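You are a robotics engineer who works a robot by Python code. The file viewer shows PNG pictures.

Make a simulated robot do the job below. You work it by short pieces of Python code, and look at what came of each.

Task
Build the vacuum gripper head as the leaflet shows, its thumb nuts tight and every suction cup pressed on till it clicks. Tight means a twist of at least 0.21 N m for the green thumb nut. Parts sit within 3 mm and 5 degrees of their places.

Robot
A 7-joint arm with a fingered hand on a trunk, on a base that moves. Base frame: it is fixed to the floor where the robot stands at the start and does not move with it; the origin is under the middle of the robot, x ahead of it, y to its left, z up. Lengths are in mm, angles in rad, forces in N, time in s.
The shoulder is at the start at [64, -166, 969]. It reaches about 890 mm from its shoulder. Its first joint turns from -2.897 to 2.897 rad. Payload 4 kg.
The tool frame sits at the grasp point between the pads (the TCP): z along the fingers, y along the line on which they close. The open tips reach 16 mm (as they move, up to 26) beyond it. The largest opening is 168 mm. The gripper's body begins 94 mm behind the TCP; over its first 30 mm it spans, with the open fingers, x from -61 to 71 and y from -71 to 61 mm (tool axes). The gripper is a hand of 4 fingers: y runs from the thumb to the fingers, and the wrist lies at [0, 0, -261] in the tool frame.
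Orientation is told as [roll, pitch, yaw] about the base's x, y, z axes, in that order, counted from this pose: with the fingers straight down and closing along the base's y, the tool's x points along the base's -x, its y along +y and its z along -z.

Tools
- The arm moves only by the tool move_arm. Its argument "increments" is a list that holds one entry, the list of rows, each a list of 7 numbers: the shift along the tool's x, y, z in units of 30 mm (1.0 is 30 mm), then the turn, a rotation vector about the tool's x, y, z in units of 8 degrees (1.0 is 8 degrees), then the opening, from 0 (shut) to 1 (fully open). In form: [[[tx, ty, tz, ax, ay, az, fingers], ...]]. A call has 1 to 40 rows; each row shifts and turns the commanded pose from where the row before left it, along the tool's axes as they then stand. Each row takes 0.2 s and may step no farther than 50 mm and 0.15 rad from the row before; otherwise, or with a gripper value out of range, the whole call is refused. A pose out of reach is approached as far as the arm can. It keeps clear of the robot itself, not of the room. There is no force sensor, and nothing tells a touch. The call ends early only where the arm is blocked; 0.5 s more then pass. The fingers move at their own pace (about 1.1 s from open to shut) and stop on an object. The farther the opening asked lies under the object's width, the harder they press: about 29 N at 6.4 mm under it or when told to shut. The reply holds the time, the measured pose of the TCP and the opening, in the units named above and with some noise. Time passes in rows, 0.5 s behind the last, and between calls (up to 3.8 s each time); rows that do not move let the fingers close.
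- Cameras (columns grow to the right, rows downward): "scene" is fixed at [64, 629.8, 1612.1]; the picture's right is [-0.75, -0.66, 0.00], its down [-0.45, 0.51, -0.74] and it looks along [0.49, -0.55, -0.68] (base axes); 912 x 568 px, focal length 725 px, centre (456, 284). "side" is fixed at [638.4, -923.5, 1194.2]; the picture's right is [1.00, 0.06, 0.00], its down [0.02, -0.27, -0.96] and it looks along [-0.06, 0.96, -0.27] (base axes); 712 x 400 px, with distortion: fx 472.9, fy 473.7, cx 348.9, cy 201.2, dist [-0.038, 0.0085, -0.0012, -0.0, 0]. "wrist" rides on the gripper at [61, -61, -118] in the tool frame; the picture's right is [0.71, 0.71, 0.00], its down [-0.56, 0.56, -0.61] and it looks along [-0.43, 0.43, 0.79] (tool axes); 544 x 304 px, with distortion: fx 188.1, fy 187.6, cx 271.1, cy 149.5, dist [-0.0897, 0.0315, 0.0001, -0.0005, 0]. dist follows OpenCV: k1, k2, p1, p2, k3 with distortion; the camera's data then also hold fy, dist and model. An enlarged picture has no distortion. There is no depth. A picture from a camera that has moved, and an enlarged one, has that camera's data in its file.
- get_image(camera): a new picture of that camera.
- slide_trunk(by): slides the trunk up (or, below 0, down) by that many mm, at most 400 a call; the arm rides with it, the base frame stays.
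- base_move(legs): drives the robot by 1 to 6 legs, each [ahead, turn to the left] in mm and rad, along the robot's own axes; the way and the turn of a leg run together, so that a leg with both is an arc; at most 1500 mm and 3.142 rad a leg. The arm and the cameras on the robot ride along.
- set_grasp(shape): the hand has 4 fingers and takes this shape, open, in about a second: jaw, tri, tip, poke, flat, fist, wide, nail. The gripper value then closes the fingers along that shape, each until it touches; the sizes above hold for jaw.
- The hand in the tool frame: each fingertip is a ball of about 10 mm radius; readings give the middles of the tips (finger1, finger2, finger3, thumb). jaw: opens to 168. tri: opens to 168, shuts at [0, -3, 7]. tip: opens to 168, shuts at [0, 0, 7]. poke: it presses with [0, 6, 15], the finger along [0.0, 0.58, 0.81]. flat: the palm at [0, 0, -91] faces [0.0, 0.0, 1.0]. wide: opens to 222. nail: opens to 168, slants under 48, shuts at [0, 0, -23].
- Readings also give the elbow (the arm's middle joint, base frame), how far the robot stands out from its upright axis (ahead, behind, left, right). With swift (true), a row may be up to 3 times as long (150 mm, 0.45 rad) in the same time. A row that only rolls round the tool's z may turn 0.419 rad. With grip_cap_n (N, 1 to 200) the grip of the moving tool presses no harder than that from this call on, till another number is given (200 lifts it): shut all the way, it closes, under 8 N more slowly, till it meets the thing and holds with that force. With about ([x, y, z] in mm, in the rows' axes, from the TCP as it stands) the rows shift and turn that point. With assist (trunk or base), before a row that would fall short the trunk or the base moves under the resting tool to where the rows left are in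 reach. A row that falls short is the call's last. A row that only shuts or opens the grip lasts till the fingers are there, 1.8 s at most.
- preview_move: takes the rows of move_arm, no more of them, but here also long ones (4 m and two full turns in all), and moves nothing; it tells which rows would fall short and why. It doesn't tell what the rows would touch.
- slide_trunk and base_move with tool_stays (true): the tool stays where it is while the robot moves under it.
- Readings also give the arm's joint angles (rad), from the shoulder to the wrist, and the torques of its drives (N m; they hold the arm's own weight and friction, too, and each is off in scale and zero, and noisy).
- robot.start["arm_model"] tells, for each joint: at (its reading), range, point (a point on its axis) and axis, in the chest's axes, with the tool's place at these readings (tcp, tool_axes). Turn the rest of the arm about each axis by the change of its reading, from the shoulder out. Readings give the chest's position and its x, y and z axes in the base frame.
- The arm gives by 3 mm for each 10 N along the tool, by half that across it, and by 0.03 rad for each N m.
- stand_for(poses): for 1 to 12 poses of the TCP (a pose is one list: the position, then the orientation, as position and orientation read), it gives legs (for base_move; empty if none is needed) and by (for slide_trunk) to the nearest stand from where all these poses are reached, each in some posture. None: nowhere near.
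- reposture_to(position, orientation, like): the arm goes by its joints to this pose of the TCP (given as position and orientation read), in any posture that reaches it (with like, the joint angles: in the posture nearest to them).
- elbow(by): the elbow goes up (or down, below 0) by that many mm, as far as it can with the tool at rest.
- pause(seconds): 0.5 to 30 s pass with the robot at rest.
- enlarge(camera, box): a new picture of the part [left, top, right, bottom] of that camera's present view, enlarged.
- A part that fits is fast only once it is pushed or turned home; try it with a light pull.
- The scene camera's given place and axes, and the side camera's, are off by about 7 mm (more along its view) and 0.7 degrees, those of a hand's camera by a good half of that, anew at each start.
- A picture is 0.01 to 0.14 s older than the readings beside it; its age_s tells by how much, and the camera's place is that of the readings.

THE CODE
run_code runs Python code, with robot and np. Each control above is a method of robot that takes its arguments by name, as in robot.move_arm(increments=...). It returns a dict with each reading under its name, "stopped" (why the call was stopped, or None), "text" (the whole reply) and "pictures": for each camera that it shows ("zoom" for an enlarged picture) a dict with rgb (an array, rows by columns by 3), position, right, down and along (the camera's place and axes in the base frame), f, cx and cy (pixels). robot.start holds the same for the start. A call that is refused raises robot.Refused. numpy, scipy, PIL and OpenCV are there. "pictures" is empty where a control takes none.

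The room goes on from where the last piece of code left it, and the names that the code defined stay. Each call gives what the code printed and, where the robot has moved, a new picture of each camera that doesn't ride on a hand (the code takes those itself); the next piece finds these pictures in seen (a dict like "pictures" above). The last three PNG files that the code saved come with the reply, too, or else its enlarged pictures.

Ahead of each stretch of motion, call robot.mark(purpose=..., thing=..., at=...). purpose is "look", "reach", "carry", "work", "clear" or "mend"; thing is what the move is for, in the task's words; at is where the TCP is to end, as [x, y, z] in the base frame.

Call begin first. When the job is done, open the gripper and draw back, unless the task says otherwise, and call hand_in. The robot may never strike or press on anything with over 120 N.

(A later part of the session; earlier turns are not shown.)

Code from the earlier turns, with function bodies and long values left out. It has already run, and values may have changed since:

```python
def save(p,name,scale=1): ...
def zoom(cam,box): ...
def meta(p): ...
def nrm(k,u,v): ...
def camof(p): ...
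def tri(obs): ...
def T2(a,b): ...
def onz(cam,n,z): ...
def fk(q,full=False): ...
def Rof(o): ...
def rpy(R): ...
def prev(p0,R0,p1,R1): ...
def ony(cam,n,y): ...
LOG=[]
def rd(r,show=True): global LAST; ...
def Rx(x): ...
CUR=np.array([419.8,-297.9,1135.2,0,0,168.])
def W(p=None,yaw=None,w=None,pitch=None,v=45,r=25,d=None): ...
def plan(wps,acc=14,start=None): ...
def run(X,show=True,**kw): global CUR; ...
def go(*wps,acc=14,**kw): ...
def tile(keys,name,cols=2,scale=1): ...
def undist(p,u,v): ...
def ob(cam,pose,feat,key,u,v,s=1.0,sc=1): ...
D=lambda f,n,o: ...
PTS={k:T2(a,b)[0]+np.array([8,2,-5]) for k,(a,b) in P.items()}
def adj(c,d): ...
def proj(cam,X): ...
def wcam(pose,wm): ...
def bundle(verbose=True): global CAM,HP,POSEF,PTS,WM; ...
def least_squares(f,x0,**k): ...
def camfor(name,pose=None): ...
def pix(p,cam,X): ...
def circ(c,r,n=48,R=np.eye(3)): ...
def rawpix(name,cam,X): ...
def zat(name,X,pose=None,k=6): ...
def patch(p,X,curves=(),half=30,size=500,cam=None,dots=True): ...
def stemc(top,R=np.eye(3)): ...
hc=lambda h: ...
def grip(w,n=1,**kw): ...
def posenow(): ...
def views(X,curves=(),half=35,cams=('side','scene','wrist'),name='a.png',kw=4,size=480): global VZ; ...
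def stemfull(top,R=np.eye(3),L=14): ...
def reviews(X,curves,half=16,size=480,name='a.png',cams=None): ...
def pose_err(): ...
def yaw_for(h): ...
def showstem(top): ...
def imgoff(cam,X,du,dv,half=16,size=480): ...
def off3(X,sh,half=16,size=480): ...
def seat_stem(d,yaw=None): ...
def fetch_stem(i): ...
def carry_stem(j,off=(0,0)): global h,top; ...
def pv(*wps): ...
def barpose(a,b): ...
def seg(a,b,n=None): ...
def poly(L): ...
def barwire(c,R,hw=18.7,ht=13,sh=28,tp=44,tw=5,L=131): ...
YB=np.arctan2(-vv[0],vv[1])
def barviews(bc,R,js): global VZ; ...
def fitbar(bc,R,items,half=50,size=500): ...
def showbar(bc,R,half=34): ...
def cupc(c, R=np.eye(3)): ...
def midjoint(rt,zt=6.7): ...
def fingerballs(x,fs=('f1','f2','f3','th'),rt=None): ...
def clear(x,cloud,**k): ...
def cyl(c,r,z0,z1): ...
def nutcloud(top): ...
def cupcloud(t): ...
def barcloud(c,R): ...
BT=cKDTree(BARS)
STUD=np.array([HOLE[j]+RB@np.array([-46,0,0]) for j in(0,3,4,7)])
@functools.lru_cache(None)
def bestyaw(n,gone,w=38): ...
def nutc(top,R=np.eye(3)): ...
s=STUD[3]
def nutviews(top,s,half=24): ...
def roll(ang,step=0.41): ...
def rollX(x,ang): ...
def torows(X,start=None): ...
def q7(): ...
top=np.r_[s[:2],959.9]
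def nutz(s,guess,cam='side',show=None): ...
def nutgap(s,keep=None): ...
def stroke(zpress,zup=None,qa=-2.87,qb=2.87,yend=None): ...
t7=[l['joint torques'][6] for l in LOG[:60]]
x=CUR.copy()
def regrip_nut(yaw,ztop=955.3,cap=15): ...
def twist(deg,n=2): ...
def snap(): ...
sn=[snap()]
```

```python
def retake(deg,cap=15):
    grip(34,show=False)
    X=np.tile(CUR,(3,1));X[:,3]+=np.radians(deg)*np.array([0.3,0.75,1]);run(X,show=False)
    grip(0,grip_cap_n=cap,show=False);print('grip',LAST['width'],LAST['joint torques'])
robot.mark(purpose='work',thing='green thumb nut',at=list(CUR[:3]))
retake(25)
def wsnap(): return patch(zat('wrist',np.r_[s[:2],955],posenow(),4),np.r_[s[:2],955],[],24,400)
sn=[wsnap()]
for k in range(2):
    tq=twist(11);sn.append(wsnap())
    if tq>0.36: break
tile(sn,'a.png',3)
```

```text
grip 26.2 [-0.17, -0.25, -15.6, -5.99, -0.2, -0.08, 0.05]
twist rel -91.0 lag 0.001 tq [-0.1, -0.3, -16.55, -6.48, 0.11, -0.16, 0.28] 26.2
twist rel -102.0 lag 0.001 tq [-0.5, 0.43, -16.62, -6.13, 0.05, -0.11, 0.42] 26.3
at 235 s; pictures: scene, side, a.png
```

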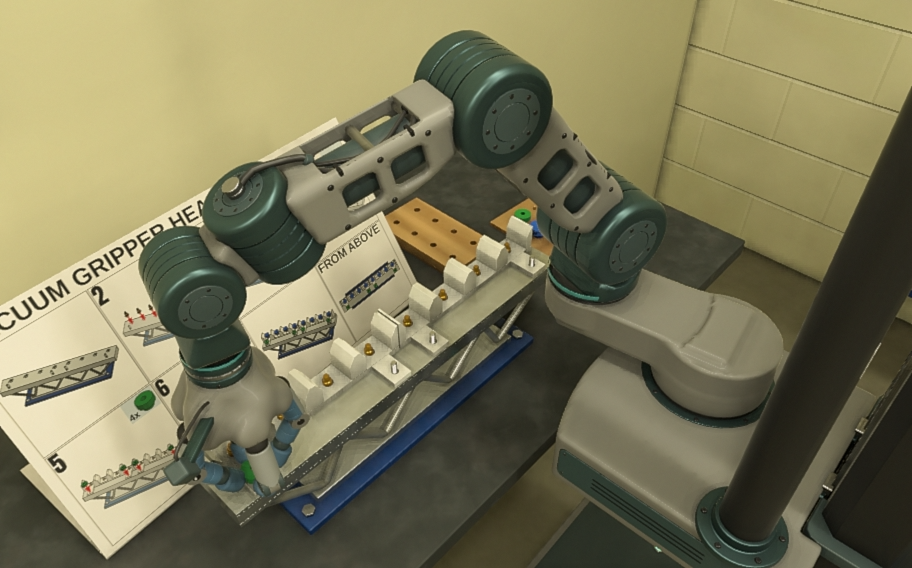

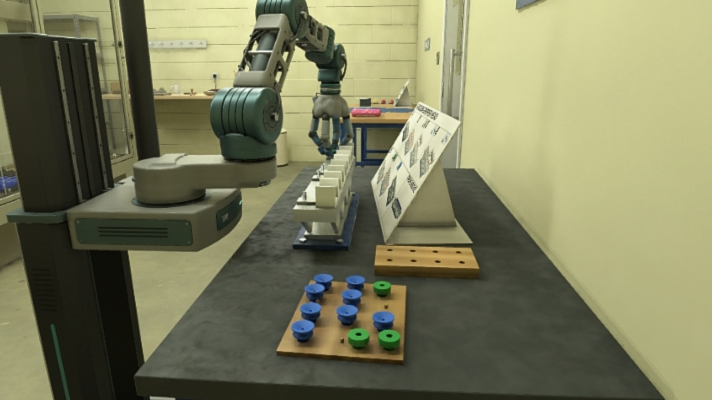

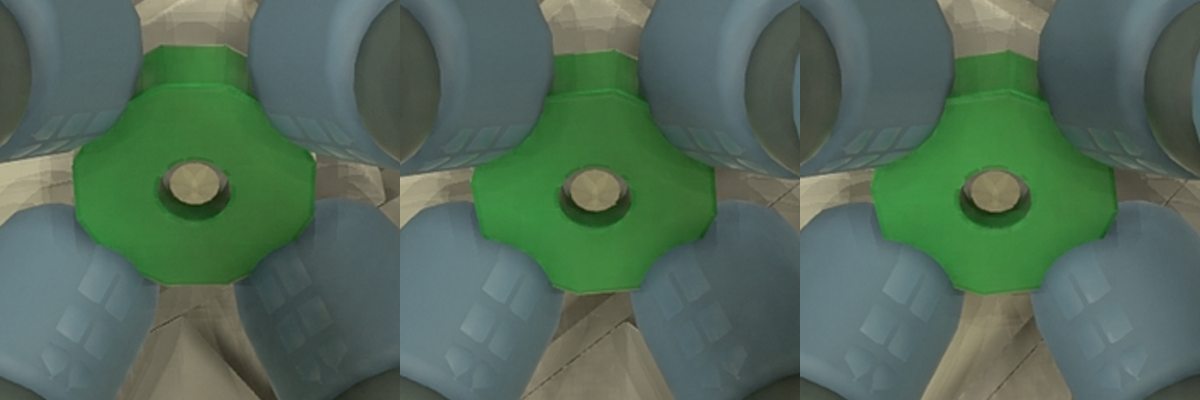

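```python
def fetch_nut(name,yawdeg,j,yplace):
    global s,top
    here=CUR[:3].copy()
    robot.mark(purpose='clear',thing='green thumb nut',at=[here[0],here[1],1008])
    grip(34,show=False);assert min(np.hypot(t[0],t[1]) for t in LAST['fingertips'])>23
    n=PTS[name];g=[n[0]-0.6,n[1]+0.3,n[2]+4.0];y=np.radians(yawdeg)
    X=plan([W([here[0],here[1],1010],v=25,r=16),W([590,-120,1008],r=60,yaw=CUR[3]+(y-CUR[3])*0.7),W([g[0],g[1],915],yaw=y,w=38,r=35),W(g,v=13)])
    pr=robot.preview_move(increments=[torows(X)])['text'].split('\n')[0];assert pr.startswith('every'),pr
    robot.mark(purpose='reach',thing='green thumb nut',at=g)
    run(X,show=False);print('at nut',pose_err(),LAST['joint angles'],LAST['fingertips'])
    views(n-[0,0,5],nutc(n),half=35,kw=3,name='s.png',size=360)
    assert pose_err()[2]<3
    grip(0,grip_cap_n=12,show=False);print('grip',LAST['width'],LAST['fingertips']);assert 20<LAST['width']<32
    s=STUD[j]
    X=plan([W(d=[0,0,50],v=24,r=18),W([590,-130,1008],r=60,yaw=y+(yplace-y)*0.4),W([s[0],s[1],1008],yaw=yplace,r=22),W([s[0],s[1],980],v=12)])
    pr=robot.preview_move(increments=[torows(X)])['text'].split('\n')[0];assert pr.startswith('every'),pr
    robot.mark(purpose='carry',thing='green thumb nut',at=list(X[-1,:3]))
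    run(X)
    top=np.r_[s[:2],CUR[2]-4];nutviews(top,s)
fetch_nut('nut0',28,2,YB+np.pi/2)
```

```text
at nut [-3.08 -1.7   1.3 ] [1.157, -1.004, 0.517, 1.936, 0.002, 0.693, -2.211] [[27.7, 0.2, 6.9], [0.6, 27.1, 6.7], [-28.2, 0.5, 7.5], [-0.3, -28.3, 7.1]]
grip 23.6 [[21.6, 0.1, 7.2], [-0.4, 21.6, 7.1], [-20.9, -0.1, 6.7], [0.0, -21.3, 6.7]]
n 20 cmd [508.93 249.03 980.     1.55   0.     0.  ] err [-0.33 -0.43  0.2 ]
t 247.6 p [508.6, 248.6, 980.2] o [0.002, 0.001, 1.542] w 24.4 stop None 
  q [0.403, -1.566, 0.148, 1.934, -0.003, 1.061, -1.948] tq [0.27, -0.27, -10.7, -5.46, -0.14, -0.05, 0.05] 
  tips [[19.7, -0.5, 6.0], [0.3, 21.0, 6.2], [-21.5, -0.6, 6.1], [0.4, -21.6, 6.3]] chest [161.2, -0.1, 1094.7]
at 248 s; pictures: scene, side, s.png, a.png
```

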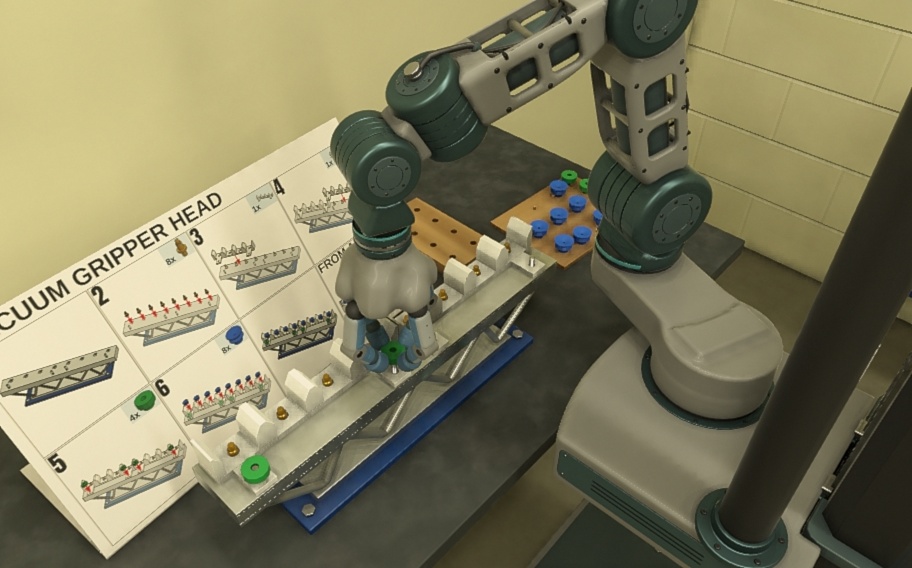

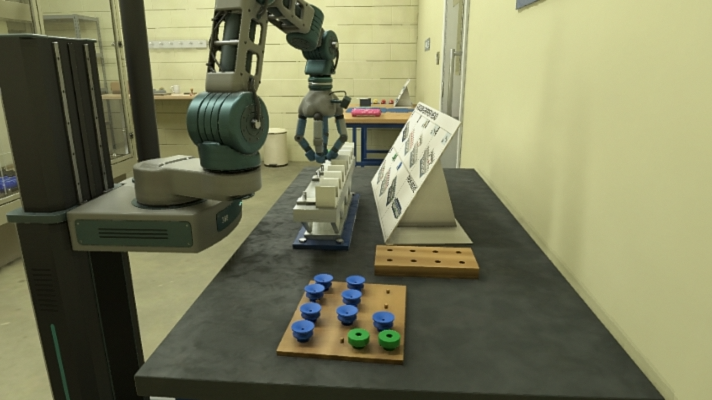

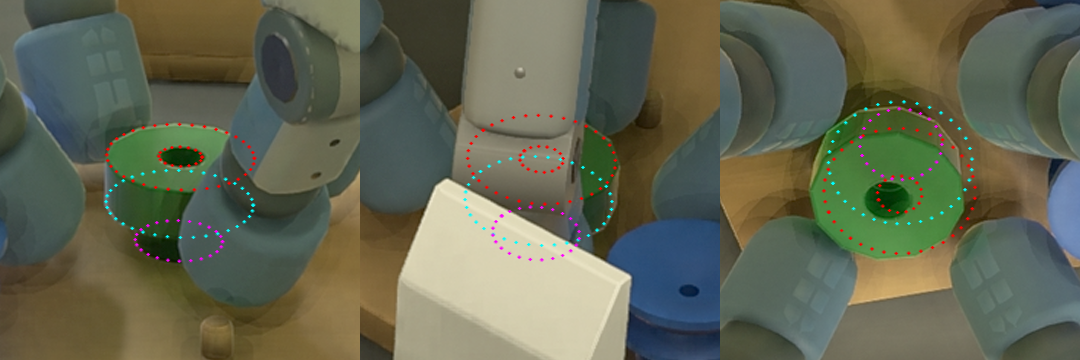

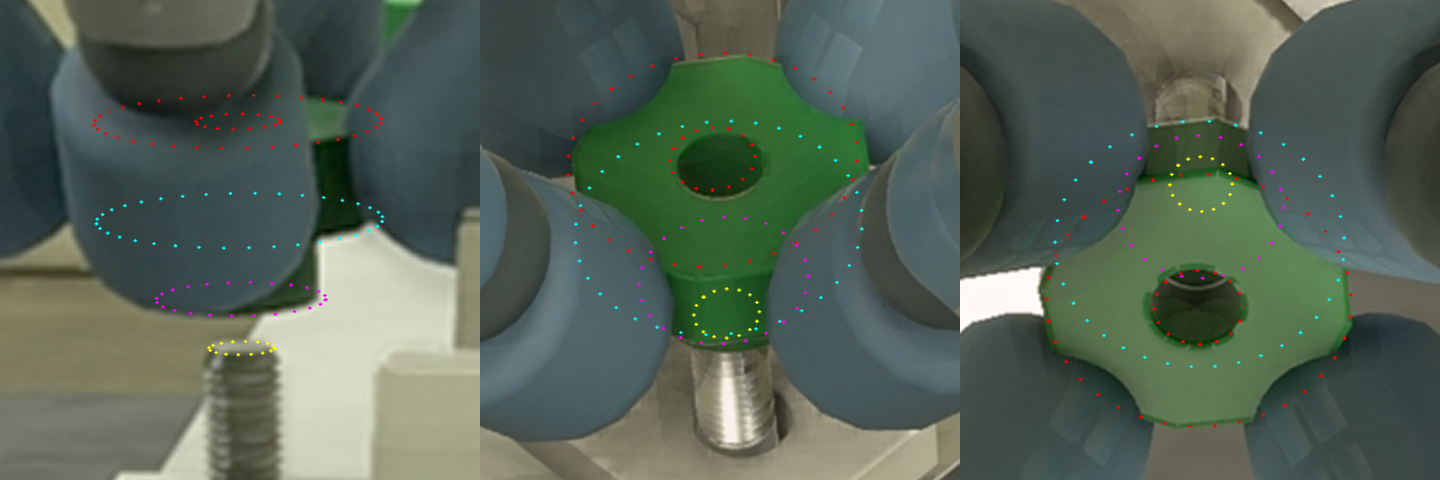

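```python
def place_nut(d):
    t=CUR[:2]-d[:2]
    robot.mark(purpose='carry',thing='green thumb nut',at=[t[0],t[1],962.5])
    go(W([t[0],t[1],977],v=4,r=1),W([t[0],t[1],962.5-d[2]],v=5),show=False);print('on',pose_err(),LAST['joint torques'],q7())
    nutviews(np.r_[s[:2],959.9],s)
    assert pose_err()[2]<3.5
    grip(34,show=False);print('gap',nutgap(s))
def first_stroke(zp=973.3):
    x=CUR.copy();A=[]
    for z,w in((967,34),(974,34),(980,30),(982,20),(982,13)): x[2]=z;x[5]=w;A.append(x.copy())
    back=q7()+2.87
    A+=list(rollX(x,back));x=A[-1].copy();x[2]=zp+2.5;A.append(x.copy());x[2]=zp;A.append(x.copy())
    A+=list(rollX(x,-5.74))
    robot.mark(purpose='work',thing='green thumb nut',at=list(x[:3]))
    pr=robot.preview_move(increments=[torows(A)])['text'].split('\n')[0];assert pr.startswith('every'),pr
    run(np.array(A),show=False,grip_cap_n=200);g=nutgap(s)
    print('stroke',pose_err(),'q',LAST['joint angles'],'tq',LAST['joint torques'],'tips',np.array(LAST['fingertips']).ravel(),'gap',g);return g
d=off3(top,{'side':(-9,0),'scene':(6,6)},24,480)
place_nut(d)
g=first_stroke()
```

```text
offset [-0.95  0.14 -0.05] res [-0.03  0.02 -0.03 -0.02]
on [-1.08 -0.49  1.85] [0.05, -0.03, -9.73, -5.03, 0.05, -0.32, 0.09] -1.951
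gap -2.9
stroke [-0.58 -1.39  2.8 ] q [0.539, -1.698, 0.239, 1.836, 0.002, 1.066, 2.868] tq [-0.65, -0.59, -9.24, -4.41, -0.29, -0.12, 0.01] tips [ 15.5  -0.3   7.1   0.4  15.    5.8 -15.4   0.6   5.8   0.  -15.7   6.7] gap 3.9
at 257 s; pictures: scene, side, a.png
```

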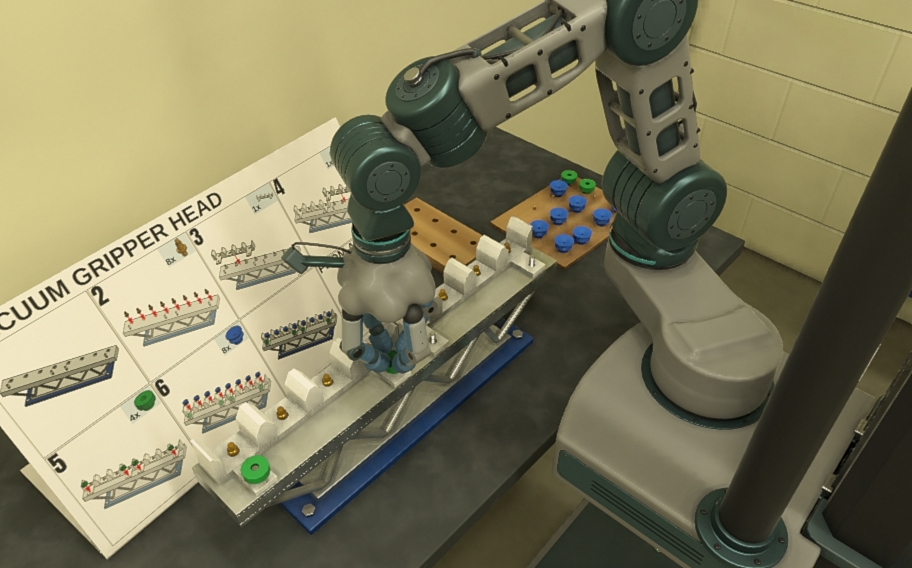

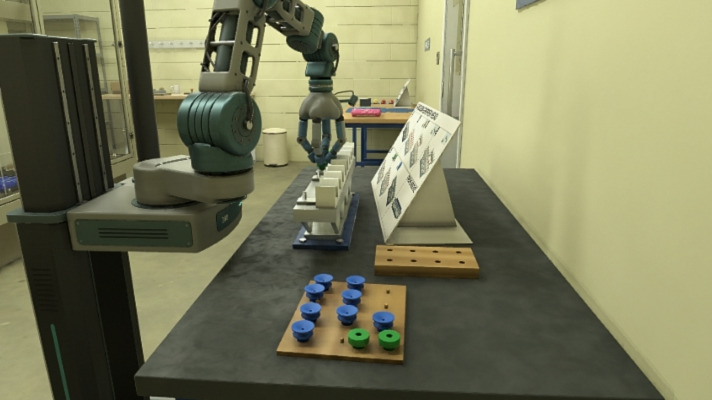

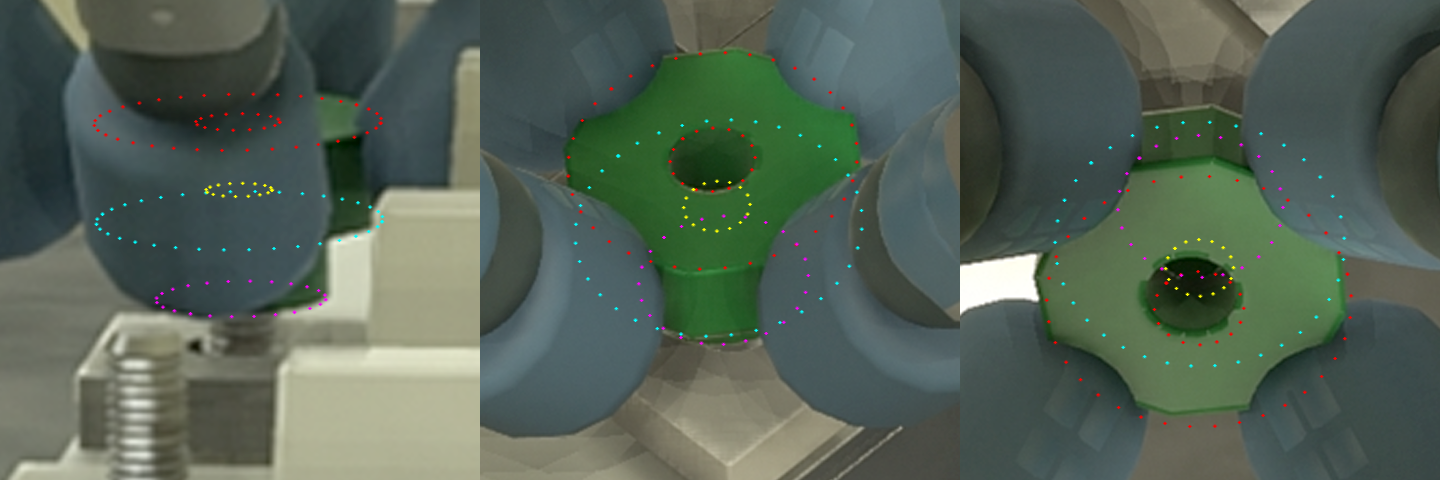

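```python
def stroke(zpress,zup,qa=-2.87,qb=2.87,yend=None):
    x=CUR.copy();x[2]=zup
    A=[x.copy()];back=q7()-qa
    A+=list(rollX(x,back));x=A[-1].copy();x[2]=(zup+zpress)/2-1;A.append(x.copy());x[2]=zpress;A.append(x.copy())
    A+=list(rollX(x,-(qb-qa) if yend is None else yend-x[3]))
    robot.mark(purpose='work',thing='green thumb nut',at=list(x[:3]))
    run(np.array(A),show=False);g=nutgap(s)
    print('stroke',pose_err(),'q7',q7(),'tq',LAST['joint torques'],'tips',[round(float(np.hypot(t[0],t[1])),1) for t in LAST['fingertips']],'gap',g);return g
def rundown(g):
    for k in range(7):
        if g<=0.5: break
        g2=stroke(969.0+g-0.3,976.3+g)
        assert g2<g-0.4 and g2>g-1.5,(g,g2)
        g=g2
    need=np.radians(max(g+0.2,0)*360+60);y0=CUR[3]+(q7()+2.87)
    c=[YB+np.radians(17)+k*np.pi/2 for k in range(-6,6)];c=[y for y in c if y0-y<=5.25];yend=max([y for y in c if y0-y>=need] or [min(c)])
    print('last',np.degrees(y0-yend),np.degrees(need))
    return stroke(964.5,976.3+max(g,0),yend=yend)
g=rundown(g)
nutviews(np.r_[s[:2],955.3],s)
```

```text
stroke [-0.78 -0.29  1.9 ] q7 2.876 tq [-0.19, 0.21, -8.4, -4.75, 0.38, -0.4, 0.04] tips [15.9, 15.0, 15.4, 14.8] gap 3.2
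stroke [-0.58 -0.49  1.  ] q7 2.871 tq [-0.85, -0.51, -8.62, -4.38, -0.13, -0.05, 0.1] tips [15.7, 15.0, 15.4, 16.2] gap 2.3
stroke [-0.38 -0.79  2.4 ] q7 2.864 tq [0.25, 0.22, -7.98, -4.53, 0.15, 0.09, 0.05] tips [15.3, 15.0, 15.7, 17.1] gap 1.6
stroke [-0.58 -1.09  2.7 ] q7 2.861 tq [-0.48, 0.14, -7.99, -5.42, -0.03, -0.3, 0.05] tips [15.2, 15.0, 15.7, 17.1] gap 0.8
stroke [-1.68 -0.79  1.5 ] q7 2.873 tq [-0.3, 0.19, -7.82, -5.2, 0.09, -0.25, 0.05] tips [17.5, 17.1, 15.5, 16.4] gap 0.1
last 215.3110466954446 168.0
stroke [-0.18 -0.29  6.7 ] q7 0.88 tq [0.42, 0.54, -5.26, -2.61, 0.22, -0.25, 0.24] tips [14.3, 15.0, 14.7, 14.0] gap -0.4
at 300 s; pictures: scene, side, a.png
```

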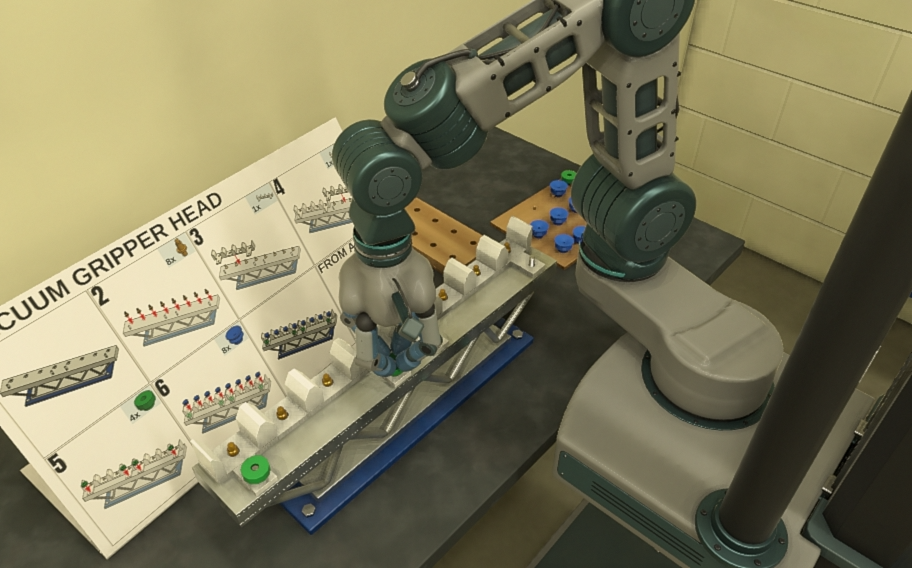

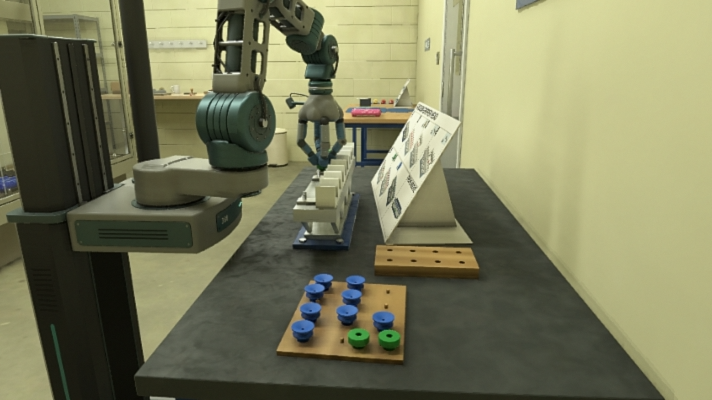

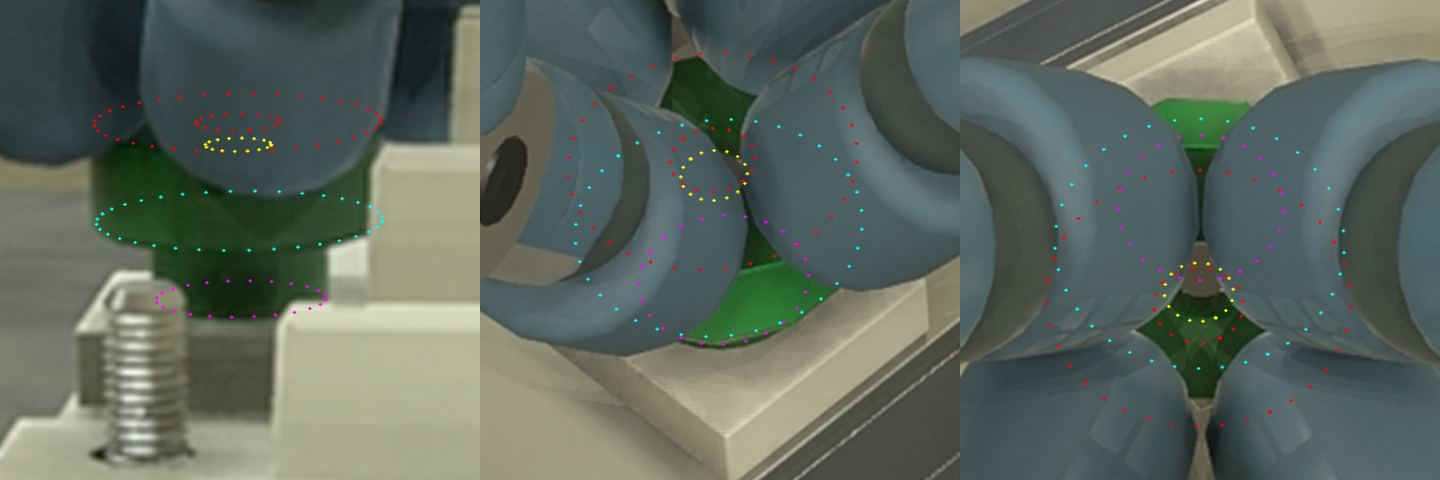

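```python
def tighten():
    robot.mark(purpose='work',thing='green thumb nut',at=[CUR[0],CUR[1],958.8])
    regrip_nut(CUR[3])
    sn=[wsnap()]
    tq=twist(24,3);sn.append(wsnap())
    if tq<0.33: tq=twist(10,2);sn.append(wsnap())
    tile(sn,'a.png',3);return tq
tq=tighten();print(tq)
```

```text
down [ 0.12 -0.19  1.1 ] [[26.6, -0.5, 6.7], [0.6, 26.9, 6.5], [-27.2, -0.8, 6.9], [-0.4, -27.4, 7.5]] [-0.1, -0.12, -9.23, -5.31, -0.08, -0.07, 0.05]
grip 24.6 [[20.9, -0.3, 6.6], [0.0, 21.4, 5.6], [-19.9, -0.3, 6.0], [0.2, -20.7, 6.3]] [-0.04, 0.02, -9.88, -5.85, -0.11, -0.03, 0.01]
twist rel -97.0 lag 0.003 tq [-0.05, 0.77, -10.17, -6.2, 0.32, 0.0, 0.58] 24.8
0.5259999999999999
at 305 s; pictures: scene, side, a.png
```

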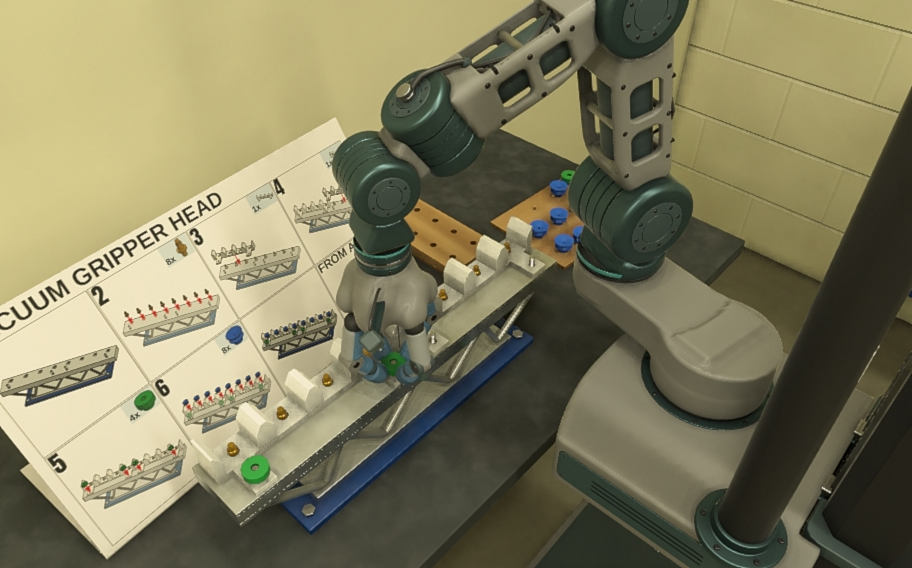

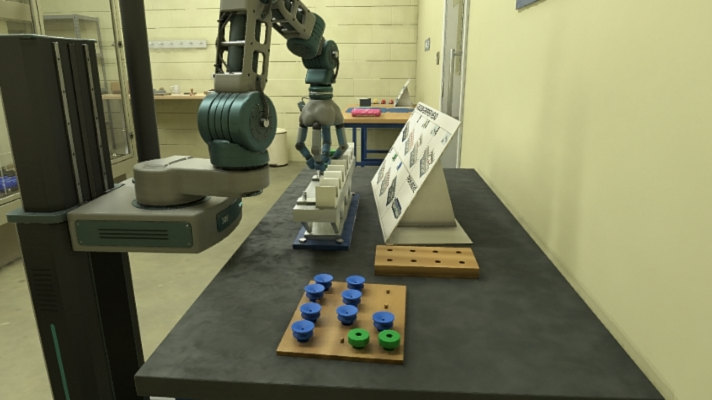

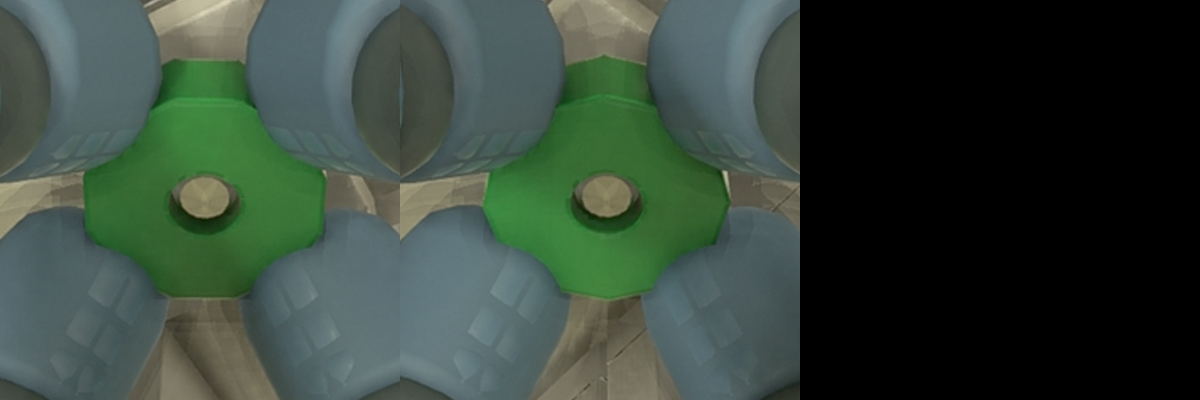

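```python
fetch_nut('nut2',-42,1,YB+np.pi/2)
```

```text
at nut [-7.87 -1.64  1.71] [1.21, -0.707, 0.681, 1.623, -0.002, 0.838, -1.328] [[28.8, 0.2, 7.0], [0.6, 28.4, 7.8], [-28.1, 0.0, 6.5], [0.5, -27.6, 6.6]]
grip 20.2 [[11.3, 0.4, 6.1], [0.1, 26.8, 5.4], [-26.3, -0.6, 6.1], [-0.1, -12.0, 4.3]]
n 25 cmd [507.39 182.07 980.     1.55   0.     0.  ] err [-0.89  0.73  0.2 ]
t 318.7 p [506.5, 182.8, 980.2] o [0.002, 0.002, 1.534] w 19.5 stop None 
  q [0.641, -1.714, 0.072, 2.026, -0.002, 1.045, -2.03] tq [-0.19, 0.42, -9.33, -5.79, 0.0, 0.06, 0.02] 
  tips [[12.4, 0.0, 6.2], [-0.5, 25.9, 6.4], [-27.5, 0.3, 6.0], [0.8, -13.4, 5.8]] chest [161.3, 0.5, 1096.4]
at 319 s; pictures: scene, side, s.png, a.png
```

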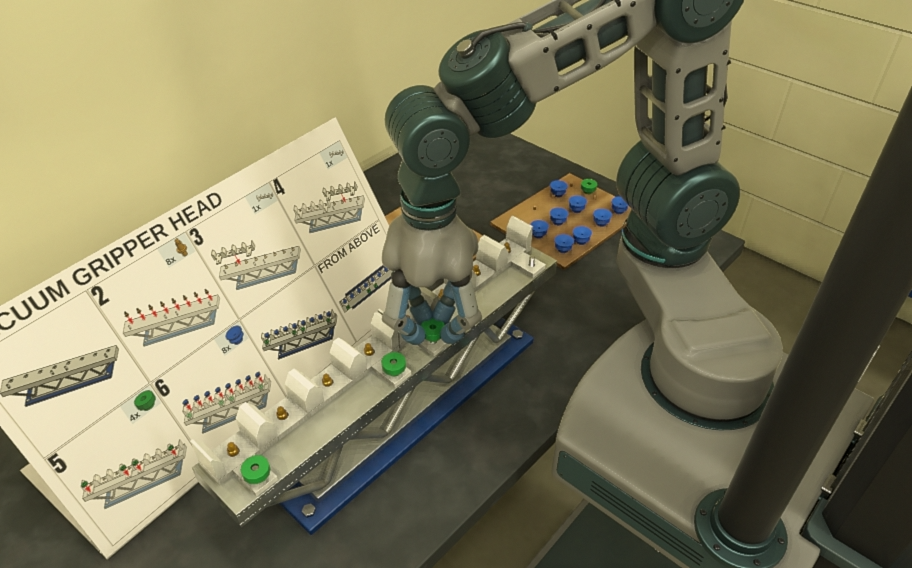

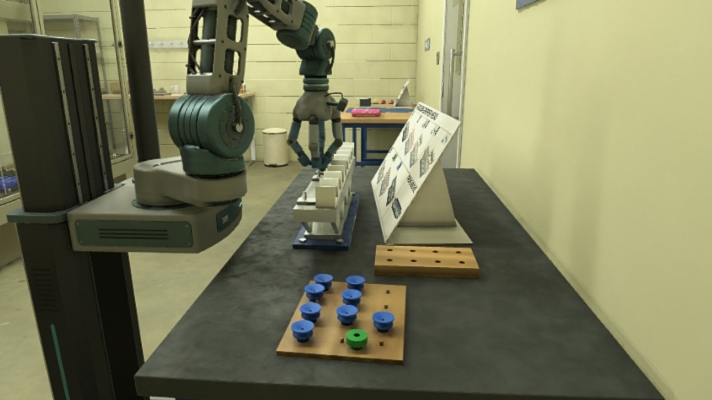

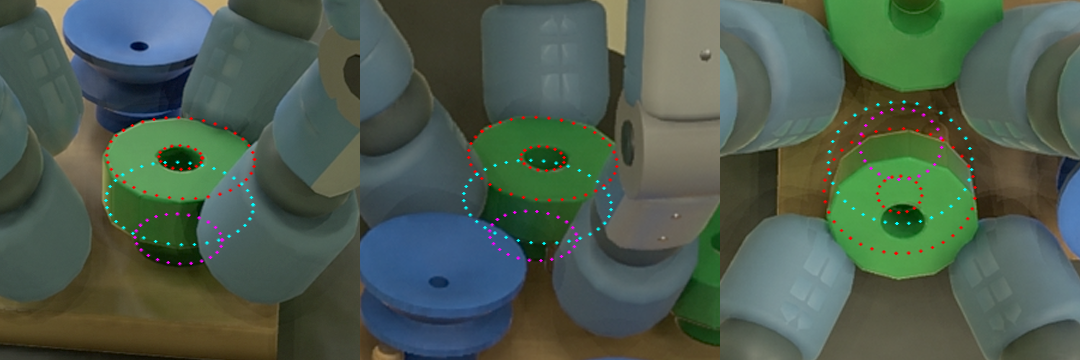

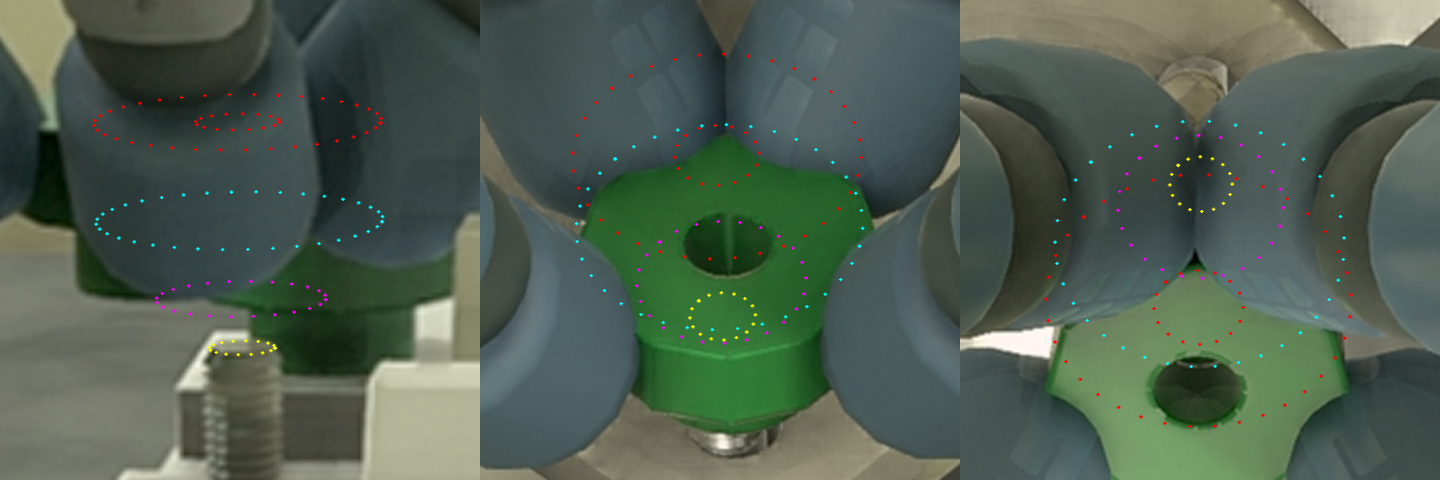

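```python
def wrap(a): return (a+np.pi)%(2*np.pi)-np.pi
print([round(float(wrap(l['orientation'][2]-l['cmd'][3])),3) for l in LOG if 'cmd' in l and abs(l['cmd'][4])<1e-6][-45:])
CUR[3]-=0.013
d=off3(top,{'side':(-70,0),'scene':(13,87)},24,480)
d2=off3(top,{'wrist':(0,83),'scene':(13,87)},24,480)
reviews(top+d-[0,0,12],nutc(top+d)+[circ([s[0],s[1],953],3.3,16)],half=24)
for z in(963,967,970): print(z,[round(clear([s[0]-d[0],s[1]-d[1],z,CUR[3]+np.radians(a),0,34],BT),1) for a in(0,10,20)])
```

```text
[0.001, -0.0, 0.002, 0.004, 0.001, 0.003, 0.001, -0.001, -0.01, 0.003, 0.003, -0.005, -0.005, -0.002, 0.001, -0.008, -0.007, -0.006, -0.002, -0.002, -0.003, 0.0, -0.005, 0.001, 0.001, -0.008, -0.002, -0.004, -0.006, -0.006, -0.006, -0.011, -0.012, -0.014, -0.014, -0.008, -0.011, 0.002, -0.009, -0.013, 0.003, -0.01, -0.014, -0.014, -0.014]
offset [-8.04  7.01 -1.53] res [-0.15  0.08 -0.14 -0.11]
offset [-7.95  7.57 -1.34] res [ 0.59 -0.   -0.59  0.01]
963 [np.float64(-0.9), np.float64(-2.2), np.float64(-3.6)]
967 [np.float64(1.4), np.float64(0.4), np.float64(-3.3)]
970 [np.float64(3.0), np.float64(2.1), np.float64(-3.3)]
at 319 s; pictures: a.png
```

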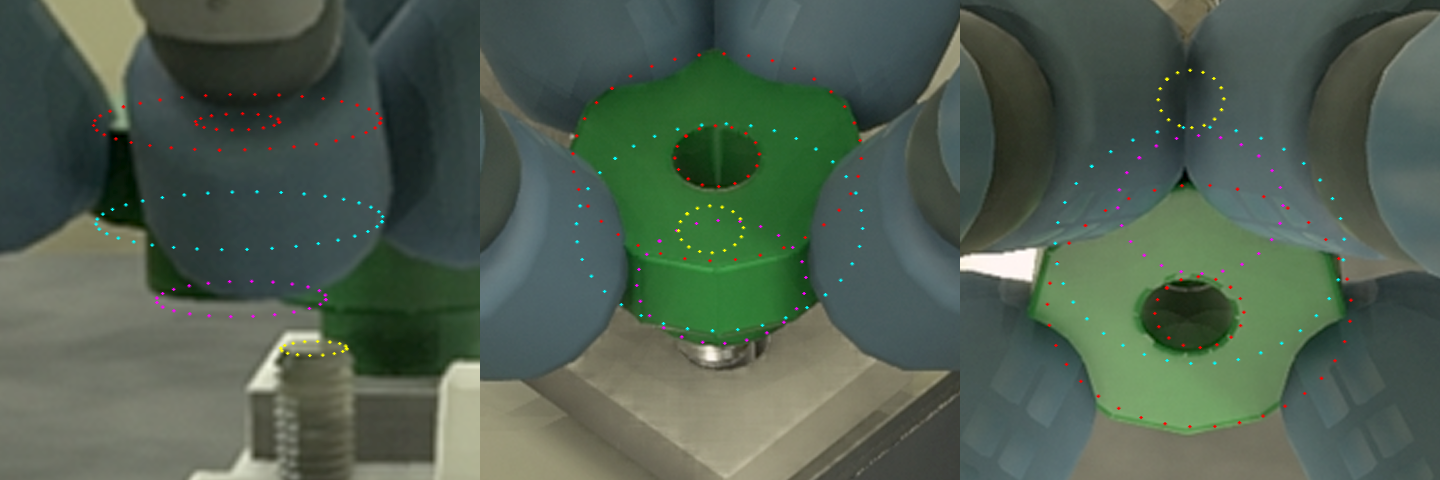

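```python
dd=off3(top+d-[0,0,18],{'side':(-7,-14),'scene':(0,2)},24,480);d=d+dd;print(d)
t=CUR[:2]-d[:2]
robot.mark(purpose='mend',thing='green thumb nut',at=[t[0],t[1],978])
go(W([t[0],t[1],978],v=8))
top=np.r_[s[:2],CUR[2]-4+d[2]];nutviews(top,s)
```

```text
offset [-0.87  0.99  1.17] res [-0.07  0.04 -0.06 -0.05]
[-8.92  8.   -0.36]
n 3 cmd [516.3  174.07 978.     1.53   0.     0.  ] err [-0.    0.73  1.4 ]
t 319.8 p [516.3, 174.8, 979.4] o [0.002, 0.0, 1.534] w 19.7 stop None 
  q [0.656, -1.689, 0.072, 2.032, -0.003, 1.04, -2.068] tq [-0.53, -0.11, -9.02, -5.91, 0.05, -0.04, 0.05] 
  tips [[12.4, 0.0, 6.2], [-0.5, 25.9, 6.4], [-25.4, 0.2, 5.8], [0.8, -13.4, 5.8]] chest [161.1, 0.0, 1096.4]
at 320 s; pictures: scene, side, a.png
```

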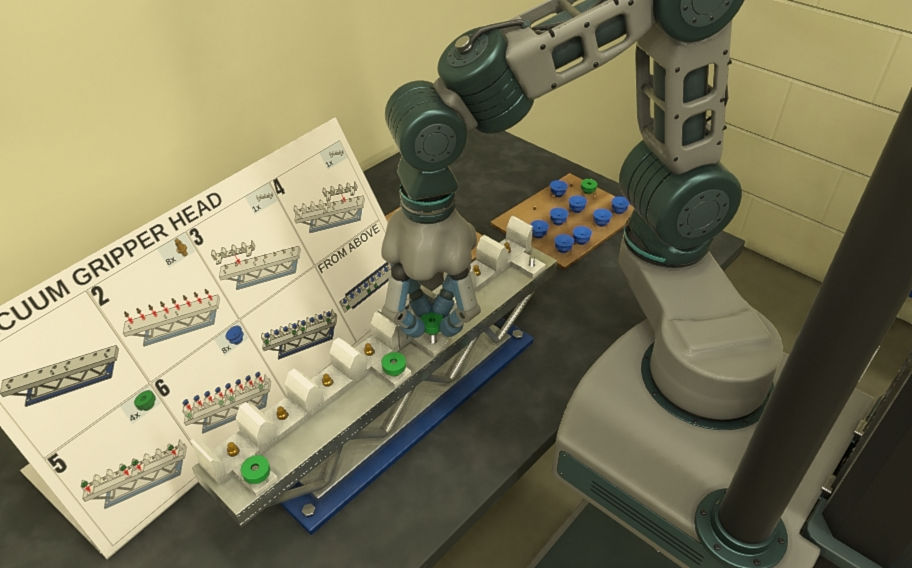

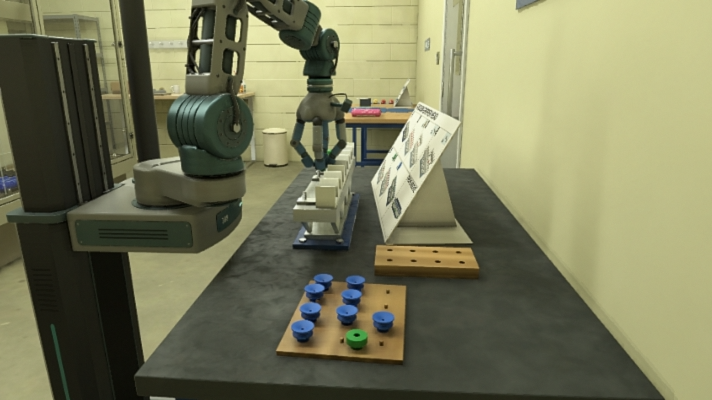

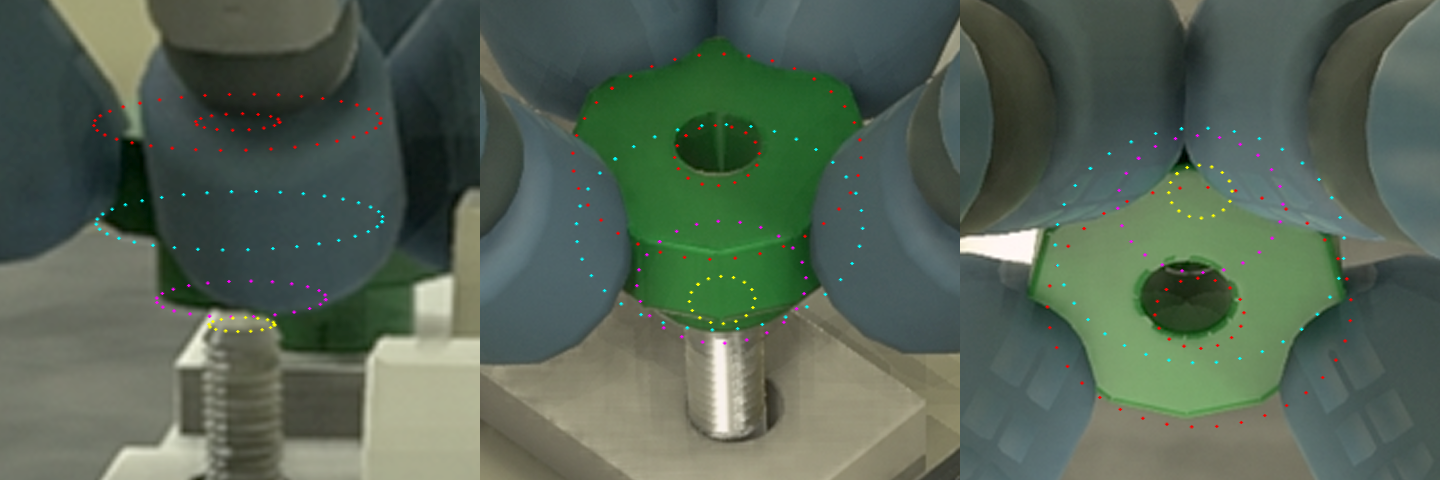

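```python
d3=off3(top-[0,0,18],{'side':(1,-5),'scene':(0,-12)},24,480)
t=CUR[:2]-d3[:2]
robot.mark(purpose='carry',thing='green thumb nut',at=[t[0],t[1],966.5])
go(W([t[0],t[1],976.5],v=3,r=0.5),W([t[0],t[1],966.5],v=4))
nutviews(np.r_[s[:2],962.5],s)
assert pose_err()[2]<2.5
grip(40)
p=zat('scene',np.r_[s[:2],950]);p2=zat('wrist',np.r_[s[:2],955],posenow(),4);tile([patch(q,np.r_[s[:2],950],nutc(np.r_[s[:2],959.9]),26,400) for q in(p,p2)],'s.png')
```

```text
offset [ 0.38 -0.67  0.76] res [ 0.18 -0.1   0.16  0.13]
n 4 cmd [515.93 174.74 966.5    1.53   0.     0.  ] err [-1.33  0.46  0.8 ]
t 321.1 p [514.6, 175.2, 967.3] o [0.002, 0.0, 1.534] w 20.0 stop None 
  q [0.654, -1.693, 0.093, 2.049, -0.002, 1.0, -2.065] tq [-0.04, -0.11, -9.7, -5.61, -0.04, -0.04, 0.04] 
  tips [[12.4, 0.0, 6.2], [-0.5, 25.9, 6.4], [-25.4, 0.2, 5.8], [0.8, -13.4, 5.8]] chest [161.0, 0.0, 1096.4]
n 1 cmd [515.93 174.74 966.5    1.53   0.    40.  ] err [-1.33  0.46  0.9 ]
t 322.4 p [514.6, 175.2, 967.4] o [0.002, 0.0, 1.534] w 42.9 stop None 
  q [0.654, -1.693, 0.093, 2.049, -0.002, 1.0, -2.065] tq [-0.08, -0.01, -9.26, -5.63, -0.02, -0.01, 0.03] 
  tips [[29.3, 0.3, 6.2], [-0.3, 30.0, 6.1], [-30.3, 0.2, 6.1], [-0.1, -28.6, 6.4]] chest [161.0, 0.0, 1096.4]
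at 322 s; pictures: scene, side, a.png, s.png
```

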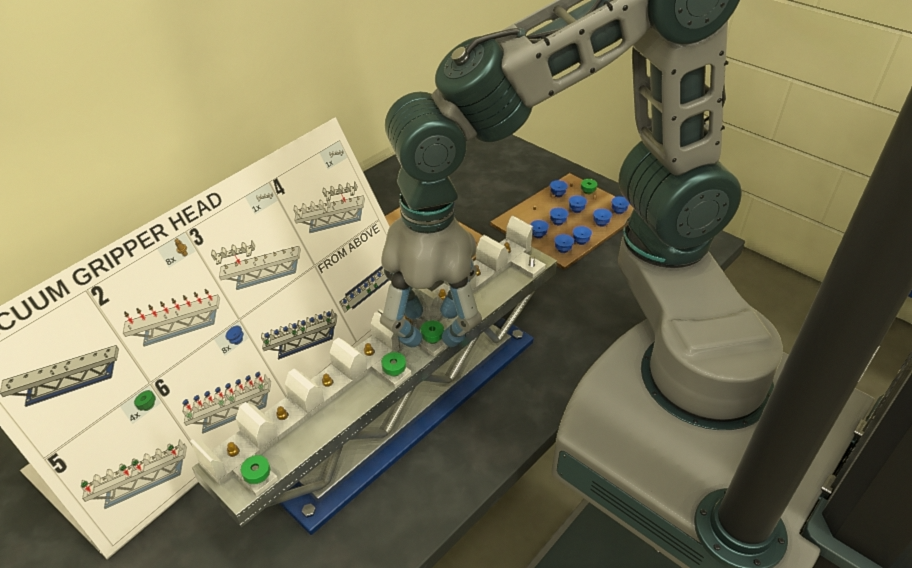

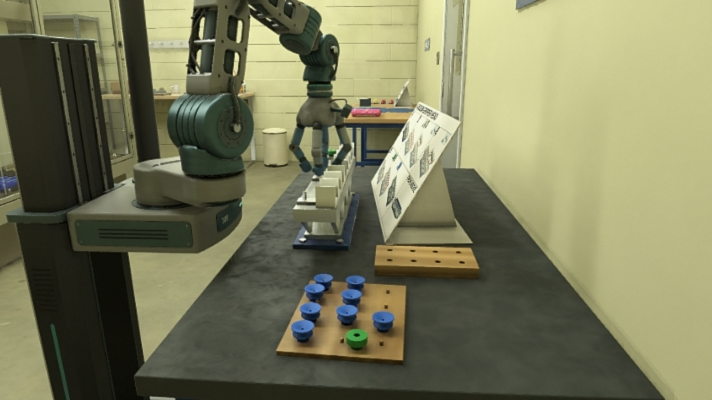

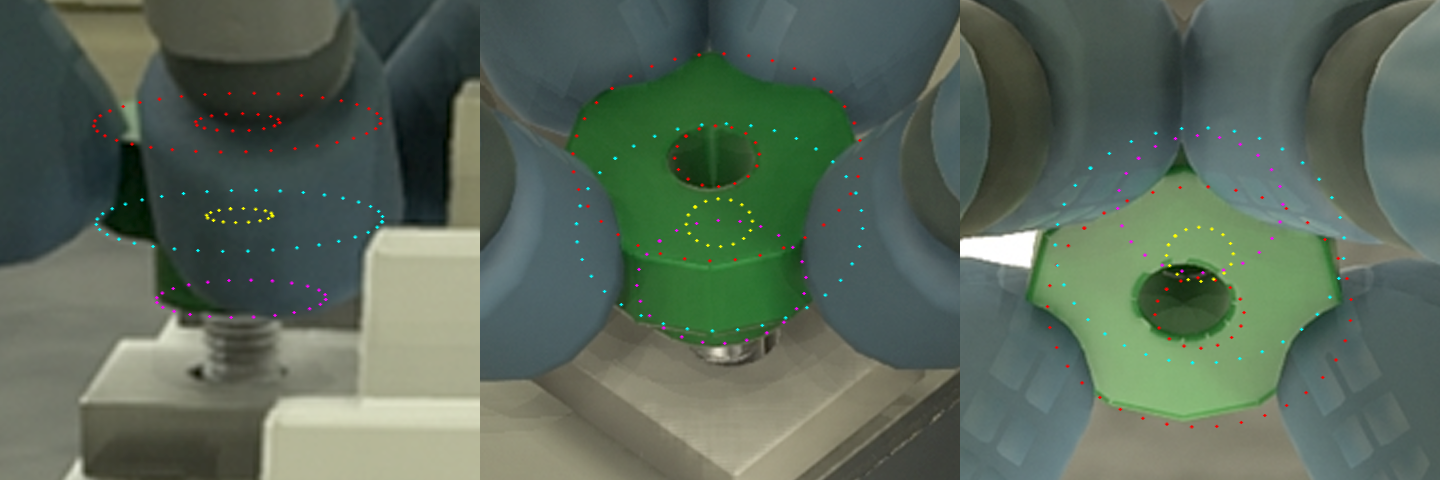

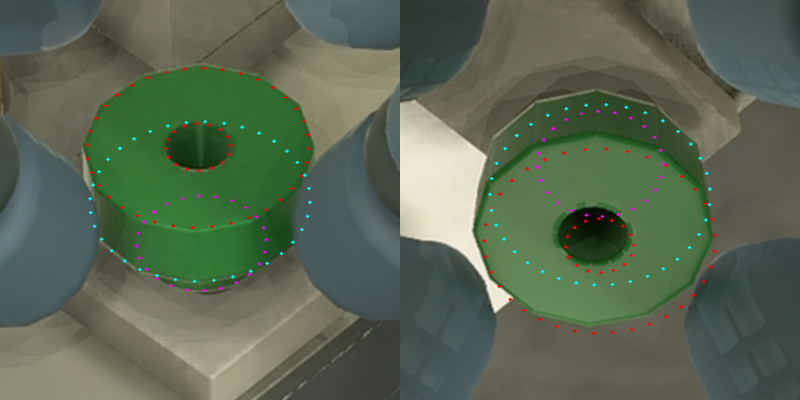

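```python
def first_stroke(xy=None,zp=973.3):
    x=CUR.copy();A=[];a=x[:2].copy();b=a if xy is None else np.array(xy);w0=x[5]
    for z,w,f in((max(967,x[2]+3),w0,0.3),(975,w0,0.7),(980,30,1),(982,20,1),(982,13,1)): x[:2]=a+(b-a)*f;x[2]=z;x[5]=w;A.append(x.copy())
    back=q7()+2.87
    A+=list(rollX(x,back));x=A[-1].copy();x[2]=zp+2.5;A.append(x.copy());x[2]=zp;A.append(x.copy())
    A+=list(rollX(x,-5.74))
    robot.mark(purpose='work',thing='green thumb nut',at=list(x[:3]))
    pr=robot.preview_move(increments=[torows(A)])['text'].split('\n')[0];assert pr.startswith('every'),pr
    run(np.array(A),show=False,grip_cap_n=200);g=nutgap(s)
    print('stroke',pose_err(),'q',LAST['joint angles'],'tq',LAST['joint torques'],'tips',np.array(LAST['fingertips']).ravel(),'gap',g);return g
g=first_stroke(s[:2]+[1.1,-0.5])
nutviews(np.r_[s[:2],955.5+g],s)
```

```text
stroke [-1.59  0.33  3.3 ] q [0.819, -1.871, 0.178, 1.909, 0.0, 1.051, 2.876] tq [0.19, -0.02, -8.47, -4.05, 0.01, -0.01, 0.08] tips [ 15.2   0.3   7.1   0.3  16.2   7.4 -16.1  -0.6   7.2   0.4 -14.3   7.4] gap 3.7
at 329 s; pictures: scene, side, a.png
```

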